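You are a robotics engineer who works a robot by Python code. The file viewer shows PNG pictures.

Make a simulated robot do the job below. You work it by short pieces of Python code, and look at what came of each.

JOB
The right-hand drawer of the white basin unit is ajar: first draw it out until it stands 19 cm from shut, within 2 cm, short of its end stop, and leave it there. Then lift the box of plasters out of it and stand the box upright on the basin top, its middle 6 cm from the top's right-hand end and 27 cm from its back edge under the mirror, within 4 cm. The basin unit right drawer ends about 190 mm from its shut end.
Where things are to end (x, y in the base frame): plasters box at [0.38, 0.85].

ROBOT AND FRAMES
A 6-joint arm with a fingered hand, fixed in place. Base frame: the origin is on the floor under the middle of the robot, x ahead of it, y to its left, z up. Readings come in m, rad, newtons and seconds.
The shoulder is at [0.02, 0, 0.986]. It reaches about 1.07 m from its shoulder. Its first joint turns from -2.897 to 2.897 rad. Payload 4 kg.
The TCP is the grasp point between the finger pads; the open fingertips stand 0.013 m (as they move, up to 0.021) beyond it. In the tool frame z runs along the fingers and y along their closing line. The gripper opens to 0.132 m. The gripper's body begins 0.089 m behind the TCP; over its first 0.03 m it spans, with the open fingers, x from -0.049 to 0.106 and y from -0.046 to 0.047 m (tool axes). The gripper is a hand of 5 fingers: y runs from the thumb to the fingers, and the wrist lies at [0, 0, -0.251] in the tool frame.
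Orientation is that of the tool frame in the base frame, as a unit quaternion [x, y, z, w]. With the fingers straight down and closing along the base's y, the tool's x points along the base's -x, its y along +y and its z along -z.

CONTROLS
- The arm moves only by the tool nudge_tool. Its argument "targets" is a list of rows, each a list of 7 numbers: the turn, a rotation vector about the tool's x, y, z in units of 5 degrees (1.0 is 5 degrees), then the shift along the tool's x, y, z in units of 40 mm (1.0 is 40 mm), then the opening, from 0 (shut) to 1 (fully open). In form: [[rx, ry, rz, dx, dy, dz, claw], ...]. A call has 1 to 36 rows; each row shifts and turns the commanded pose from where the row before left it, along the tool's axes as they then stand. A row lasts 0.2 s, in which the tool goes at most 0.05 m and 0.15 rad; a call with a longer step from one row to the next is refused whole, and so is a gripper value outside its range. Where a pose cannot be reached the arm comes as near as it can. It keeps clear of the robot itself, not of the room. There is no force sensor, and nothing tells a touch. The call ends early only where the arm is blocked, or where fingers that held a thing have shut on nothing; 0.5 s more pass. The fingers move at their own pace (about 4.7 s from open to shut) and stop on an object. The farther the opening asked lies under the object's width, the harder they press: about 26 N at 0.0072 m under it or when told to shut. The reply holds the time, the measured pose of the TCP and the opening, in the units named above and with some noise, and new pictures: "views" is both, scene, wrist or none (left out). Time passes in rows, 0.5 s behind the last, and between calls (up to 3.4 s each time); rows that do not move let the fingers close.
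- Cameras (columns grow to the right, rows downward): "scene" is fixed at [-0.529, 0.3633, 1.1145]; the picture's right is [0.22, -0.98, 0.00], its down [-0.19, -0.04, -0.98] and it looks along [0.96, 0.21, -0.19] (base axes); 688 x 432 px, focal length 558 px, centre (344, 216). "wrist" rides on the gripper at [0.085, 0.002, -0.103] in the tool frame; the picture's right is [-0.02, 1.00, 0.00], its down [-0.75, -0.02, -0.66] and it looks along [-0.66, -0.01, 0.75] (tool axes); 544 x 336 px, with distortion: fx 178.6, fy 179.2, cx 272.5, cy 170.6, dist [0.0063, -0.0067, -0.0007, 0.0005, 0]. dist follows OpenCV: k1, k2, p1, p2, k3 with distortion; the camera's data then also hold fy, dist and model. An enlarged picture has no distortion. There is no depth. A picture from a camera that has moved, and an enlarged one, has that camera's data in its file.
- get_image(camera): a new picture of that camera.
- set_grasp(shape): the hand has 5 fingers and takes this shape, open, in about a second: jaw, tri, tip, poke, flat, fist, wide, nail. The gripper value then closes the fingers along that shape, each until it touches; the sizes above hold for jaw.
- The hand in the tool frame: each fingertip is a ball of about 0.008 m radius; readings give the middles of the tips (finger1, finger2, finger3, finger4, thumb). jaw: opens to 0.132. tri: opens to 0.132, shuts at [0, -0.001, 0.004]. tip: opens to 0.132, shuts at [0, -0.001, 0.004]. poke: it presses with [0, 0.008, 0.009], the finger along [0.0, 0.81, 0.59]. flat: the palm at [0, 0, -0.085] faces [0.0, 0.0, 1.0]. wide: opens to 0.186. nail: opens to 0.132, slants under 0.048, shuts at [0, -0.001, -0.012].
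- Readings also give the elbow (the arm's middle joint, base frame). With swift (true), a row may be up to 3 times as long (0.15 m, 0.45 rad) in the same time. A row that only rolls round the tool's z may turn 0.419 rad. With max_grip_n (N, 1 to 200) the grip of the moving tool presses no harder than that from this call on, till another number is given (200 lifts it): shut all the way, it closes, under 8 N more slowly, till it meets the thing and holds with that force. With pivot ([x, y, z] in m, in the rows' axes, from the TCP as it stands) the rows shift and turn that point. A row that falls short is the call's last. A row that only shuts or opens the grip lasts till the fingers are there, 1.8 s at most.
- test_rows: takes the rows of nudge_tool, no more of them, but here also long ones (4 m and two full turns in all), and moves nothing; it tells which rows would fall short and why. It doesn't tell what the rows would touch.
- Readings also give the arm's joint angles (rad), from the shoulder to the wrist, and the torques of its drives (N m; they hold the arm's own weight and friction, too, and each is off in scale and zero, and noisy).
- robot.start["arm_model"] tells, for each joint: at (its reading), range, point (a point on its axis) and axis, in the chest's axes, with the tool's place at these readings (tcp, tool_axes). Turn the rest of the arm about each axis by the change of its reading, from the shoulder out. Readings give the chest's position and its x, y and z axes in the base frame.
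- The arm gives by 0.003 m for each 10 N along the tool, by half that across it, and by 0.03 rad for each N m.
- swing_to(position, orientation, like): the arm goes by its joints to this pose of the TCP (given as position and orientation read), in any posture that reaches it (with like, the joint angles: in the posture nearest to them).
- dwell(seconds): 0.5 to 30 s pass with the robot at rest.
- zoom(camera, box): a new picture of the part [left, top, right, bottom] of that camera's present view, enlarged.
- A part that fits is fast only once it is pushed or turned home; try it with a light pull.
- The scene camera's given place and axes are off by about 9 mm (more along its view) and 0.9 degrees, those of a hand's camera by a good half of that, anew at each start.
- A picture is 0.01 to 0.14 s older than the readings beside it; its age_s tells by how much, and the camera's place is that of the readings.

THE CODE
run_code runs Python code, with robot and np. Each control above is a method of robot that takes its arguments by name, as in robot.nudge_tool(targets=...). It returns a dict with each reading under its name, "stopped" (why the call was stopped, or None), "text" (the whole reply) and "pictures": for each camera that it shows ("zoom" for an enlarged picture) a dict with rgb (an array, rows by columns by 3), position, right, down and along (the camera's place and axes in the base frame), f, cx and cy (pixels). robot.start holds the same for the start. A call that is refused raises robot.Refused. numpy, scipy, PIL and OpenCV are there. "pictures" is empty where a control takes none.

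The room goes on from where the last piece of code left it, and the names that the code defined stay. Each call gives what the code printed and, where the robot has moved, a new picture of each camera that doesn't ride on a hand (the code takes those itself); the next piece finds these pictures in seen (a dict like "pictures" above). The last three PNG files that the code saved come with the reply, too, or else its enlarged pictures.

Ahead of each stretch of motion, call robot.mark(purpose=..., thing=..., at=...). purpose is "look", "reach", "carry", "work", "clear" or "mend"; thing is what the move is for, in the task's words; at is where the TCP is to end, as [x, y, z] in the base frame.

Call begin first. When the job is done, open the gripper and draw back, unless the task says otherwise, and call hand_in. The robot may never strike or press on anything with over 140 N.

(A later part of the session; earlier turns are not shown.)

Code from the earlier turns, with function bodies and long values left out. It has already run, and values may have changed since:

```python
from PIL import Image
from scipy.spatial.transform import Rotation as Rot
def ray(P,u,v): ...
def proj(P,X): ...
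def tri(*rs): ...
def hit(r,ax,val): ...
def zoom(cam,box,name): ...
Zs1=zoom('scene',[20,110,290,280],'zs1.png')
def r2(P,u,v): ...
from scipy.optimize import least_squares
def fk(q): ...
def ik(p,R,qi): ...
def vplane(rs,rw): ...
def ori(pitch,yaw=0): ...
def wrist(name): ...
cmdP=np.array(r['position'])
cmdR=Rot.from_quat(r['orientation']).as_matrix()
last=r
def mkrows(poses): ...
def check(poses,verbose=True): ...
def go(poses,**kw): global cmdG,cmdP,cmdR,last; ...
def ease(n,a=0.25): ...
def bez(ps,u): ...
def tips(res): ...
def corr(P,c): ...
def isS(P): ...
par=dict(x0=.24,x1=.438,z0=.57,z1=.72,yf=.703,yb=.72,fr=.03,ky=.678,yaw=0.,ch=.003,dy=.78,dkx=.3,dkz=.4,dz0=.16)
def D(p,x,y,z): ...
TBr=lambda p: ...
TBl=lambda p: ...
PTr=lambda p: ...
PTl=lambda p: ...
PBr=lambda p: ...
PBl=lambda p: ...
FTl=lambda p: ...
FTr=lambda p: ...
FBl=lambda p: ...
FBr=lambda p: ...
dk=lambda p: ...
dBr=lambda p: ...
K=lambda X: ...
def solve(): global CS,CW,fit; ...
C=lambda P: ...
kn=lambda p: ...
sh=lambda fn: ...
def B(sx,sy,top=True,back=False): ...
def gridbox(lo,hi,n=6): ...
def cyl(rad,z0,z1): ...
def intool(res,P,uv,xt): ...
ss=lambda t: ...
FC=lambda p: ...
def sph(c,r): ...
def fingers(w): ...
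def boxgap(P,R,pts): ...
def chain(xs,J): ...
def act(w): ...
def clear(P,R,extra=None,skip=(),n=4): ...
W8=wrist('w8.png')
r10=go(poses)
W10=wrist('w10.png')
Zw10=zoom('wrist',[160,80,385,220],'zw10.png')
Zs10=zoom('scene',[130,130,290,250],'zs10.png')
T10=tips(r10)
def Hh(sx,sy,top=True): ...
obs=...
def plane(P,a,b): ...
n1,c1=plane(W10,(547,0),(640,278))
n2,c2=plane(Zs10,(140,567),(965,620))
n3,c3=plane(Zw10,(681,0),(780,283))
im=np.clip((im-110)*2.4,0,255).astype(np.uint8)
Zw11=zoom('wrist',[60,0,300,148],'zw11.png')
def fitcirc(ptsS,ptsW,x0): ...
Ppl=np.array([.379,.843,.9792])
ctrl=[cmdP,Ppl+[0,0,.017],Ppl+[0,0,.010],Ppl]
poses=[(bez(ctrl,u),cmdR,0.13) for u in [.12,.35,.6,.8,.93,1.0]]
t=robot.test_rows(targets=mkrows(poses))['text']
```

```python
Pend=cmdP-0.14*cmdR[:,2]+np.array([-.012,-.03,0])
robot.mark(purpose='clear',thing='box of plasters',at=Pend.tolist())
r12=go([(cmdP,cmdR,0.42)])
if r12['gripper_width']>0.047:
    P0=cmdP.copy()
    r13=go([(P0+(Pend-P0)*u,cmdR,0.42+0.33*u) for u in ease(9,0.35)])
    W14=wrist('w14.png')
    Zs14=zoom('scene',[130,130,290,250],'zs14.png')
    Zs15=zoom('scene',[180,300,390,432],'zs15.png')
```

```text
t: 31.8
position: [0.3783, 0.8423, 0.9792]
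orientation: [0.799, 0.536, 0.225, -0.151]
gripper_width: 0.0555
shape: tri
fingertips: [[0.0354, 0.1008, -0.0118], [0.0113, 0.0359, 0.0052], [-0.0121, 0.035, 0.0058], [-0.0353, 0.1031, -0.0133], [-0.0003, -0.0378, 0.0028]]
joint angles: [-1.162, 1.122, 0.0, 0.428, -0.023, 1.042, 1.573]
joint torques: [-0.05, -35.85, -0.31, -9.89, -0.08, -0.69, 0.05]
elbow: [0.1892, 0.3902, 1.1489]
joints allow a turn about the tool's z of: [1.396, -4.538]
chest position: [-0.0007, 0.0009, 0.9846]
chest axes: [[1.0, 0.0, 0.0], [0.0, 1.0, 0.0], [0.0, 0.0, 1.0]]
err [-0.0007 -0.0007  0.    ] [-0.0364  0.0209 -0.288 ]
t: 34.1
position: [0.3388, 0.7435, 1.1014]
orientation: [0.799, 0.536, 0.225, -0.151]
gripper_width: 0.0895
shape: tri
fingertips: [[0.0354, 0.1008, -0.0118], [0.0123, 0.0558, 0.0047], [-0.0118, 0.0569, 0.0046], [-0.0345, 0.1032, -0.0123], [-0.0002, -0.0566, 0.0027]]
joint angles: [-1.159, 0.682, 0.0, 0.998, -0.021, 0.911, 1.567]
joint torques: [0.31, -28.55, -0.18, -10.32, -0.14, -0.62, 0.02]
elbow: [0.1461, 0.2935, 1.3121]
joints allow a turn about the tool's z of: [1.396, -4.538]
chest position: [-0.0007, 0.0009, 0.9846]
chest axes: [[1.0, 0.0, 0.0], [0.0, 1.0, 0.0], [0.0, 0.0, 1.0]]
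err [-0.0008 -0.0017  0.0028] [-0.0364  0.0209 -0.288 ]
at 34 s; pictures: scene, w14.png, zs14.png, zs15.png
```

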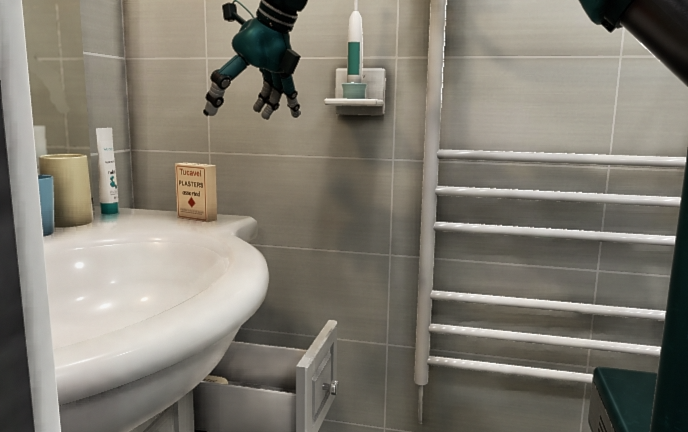

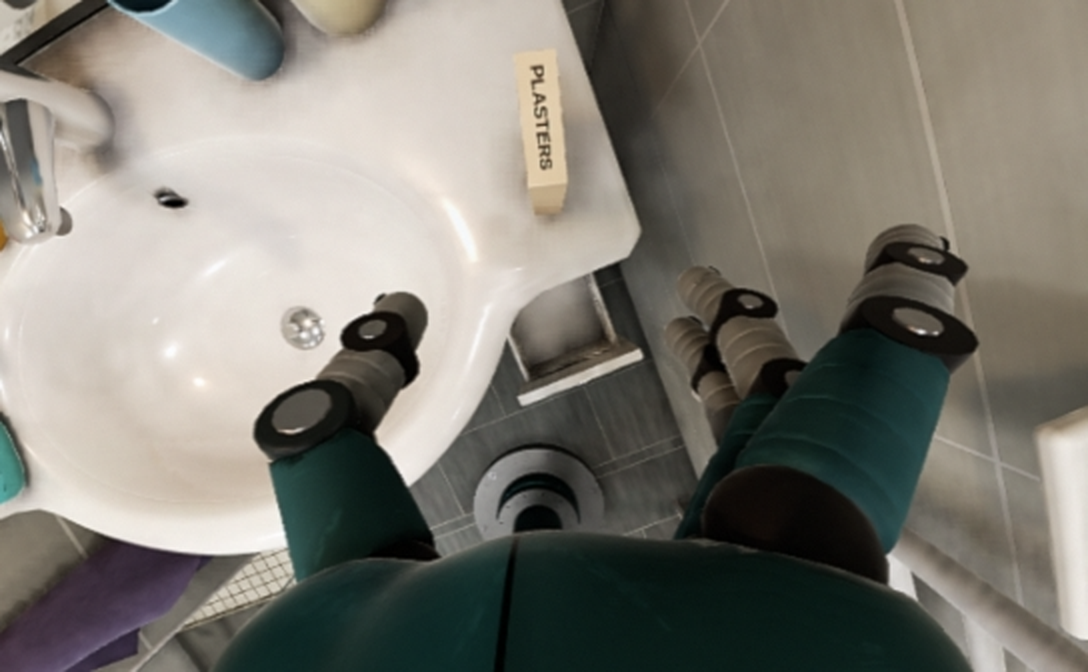

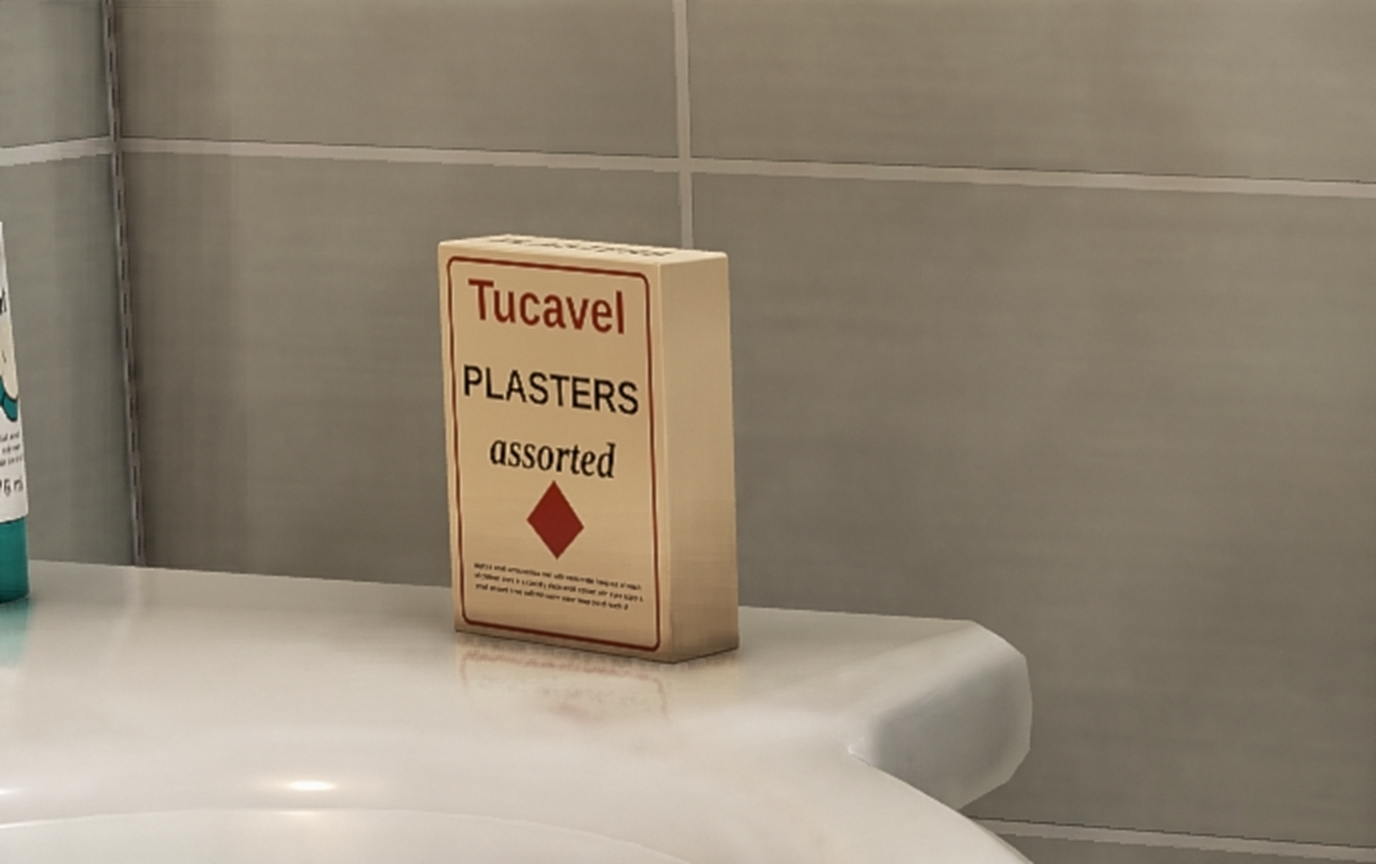

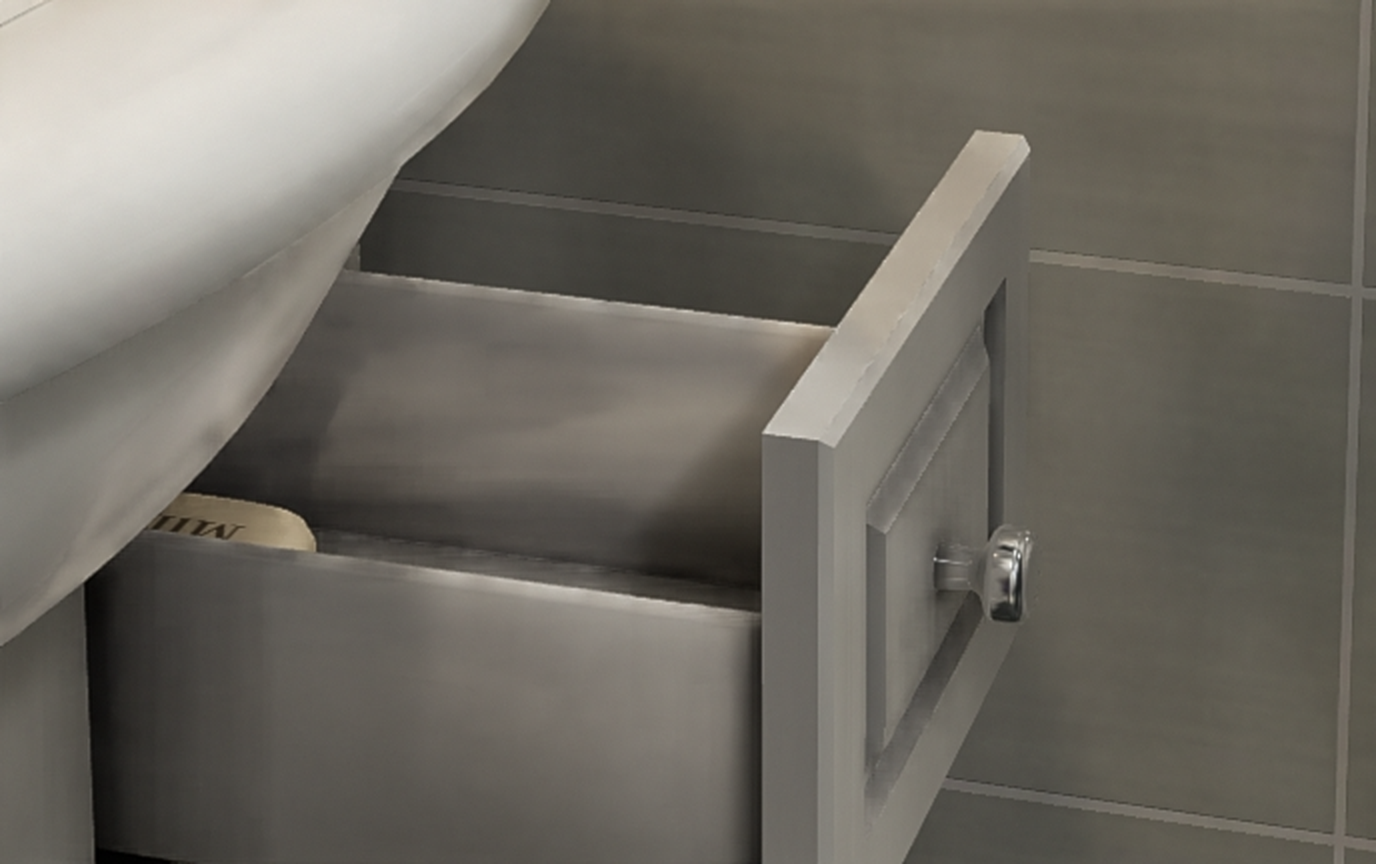

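```python
cs_=[tri(r2(C(Zs14),*a),r2(C(W14),*b))[0] for a,b in [((438,243),(515,53)),((505,234),(555,49)),((727,253),(568,182)),((660,265),(528,186))]]
print(np.array(cs_),np.mean(cs_,0))
print('right end',hit(r2(C(W14),600,112),2,.9),'back edge',hit(r2(C(W14),70,33),2,.9))
yf=hit(r2(C(Zs15),833,448),0,fit['x0']+fit['ch'])[1];ys=hit(r2(C(Zs15),88,700),0,fit['x0']-.006)[1]
print('drawer open',ys-yf,fit['dy']-yf,fit['fy']-yf)
```

```text
[[0.3772 0.8871 0.9998]
 [0.3994 0.8804 1.0002]
 [0.3798 0.8091 1.0002]
 [0.3562 0.816  0.9994]] [0.3781 0.8481 0.9999]
right end [0.4403 0.8717 0.9   ] back edge [0.044  1.1075 0.9   ]
drawer open 0.1934407286359684 0.19100868362599766 0.1990290125483356
at 34 s; pictures: none, as the robot has not moved
```

Request:
hand_in()

```text
Handed in.
```

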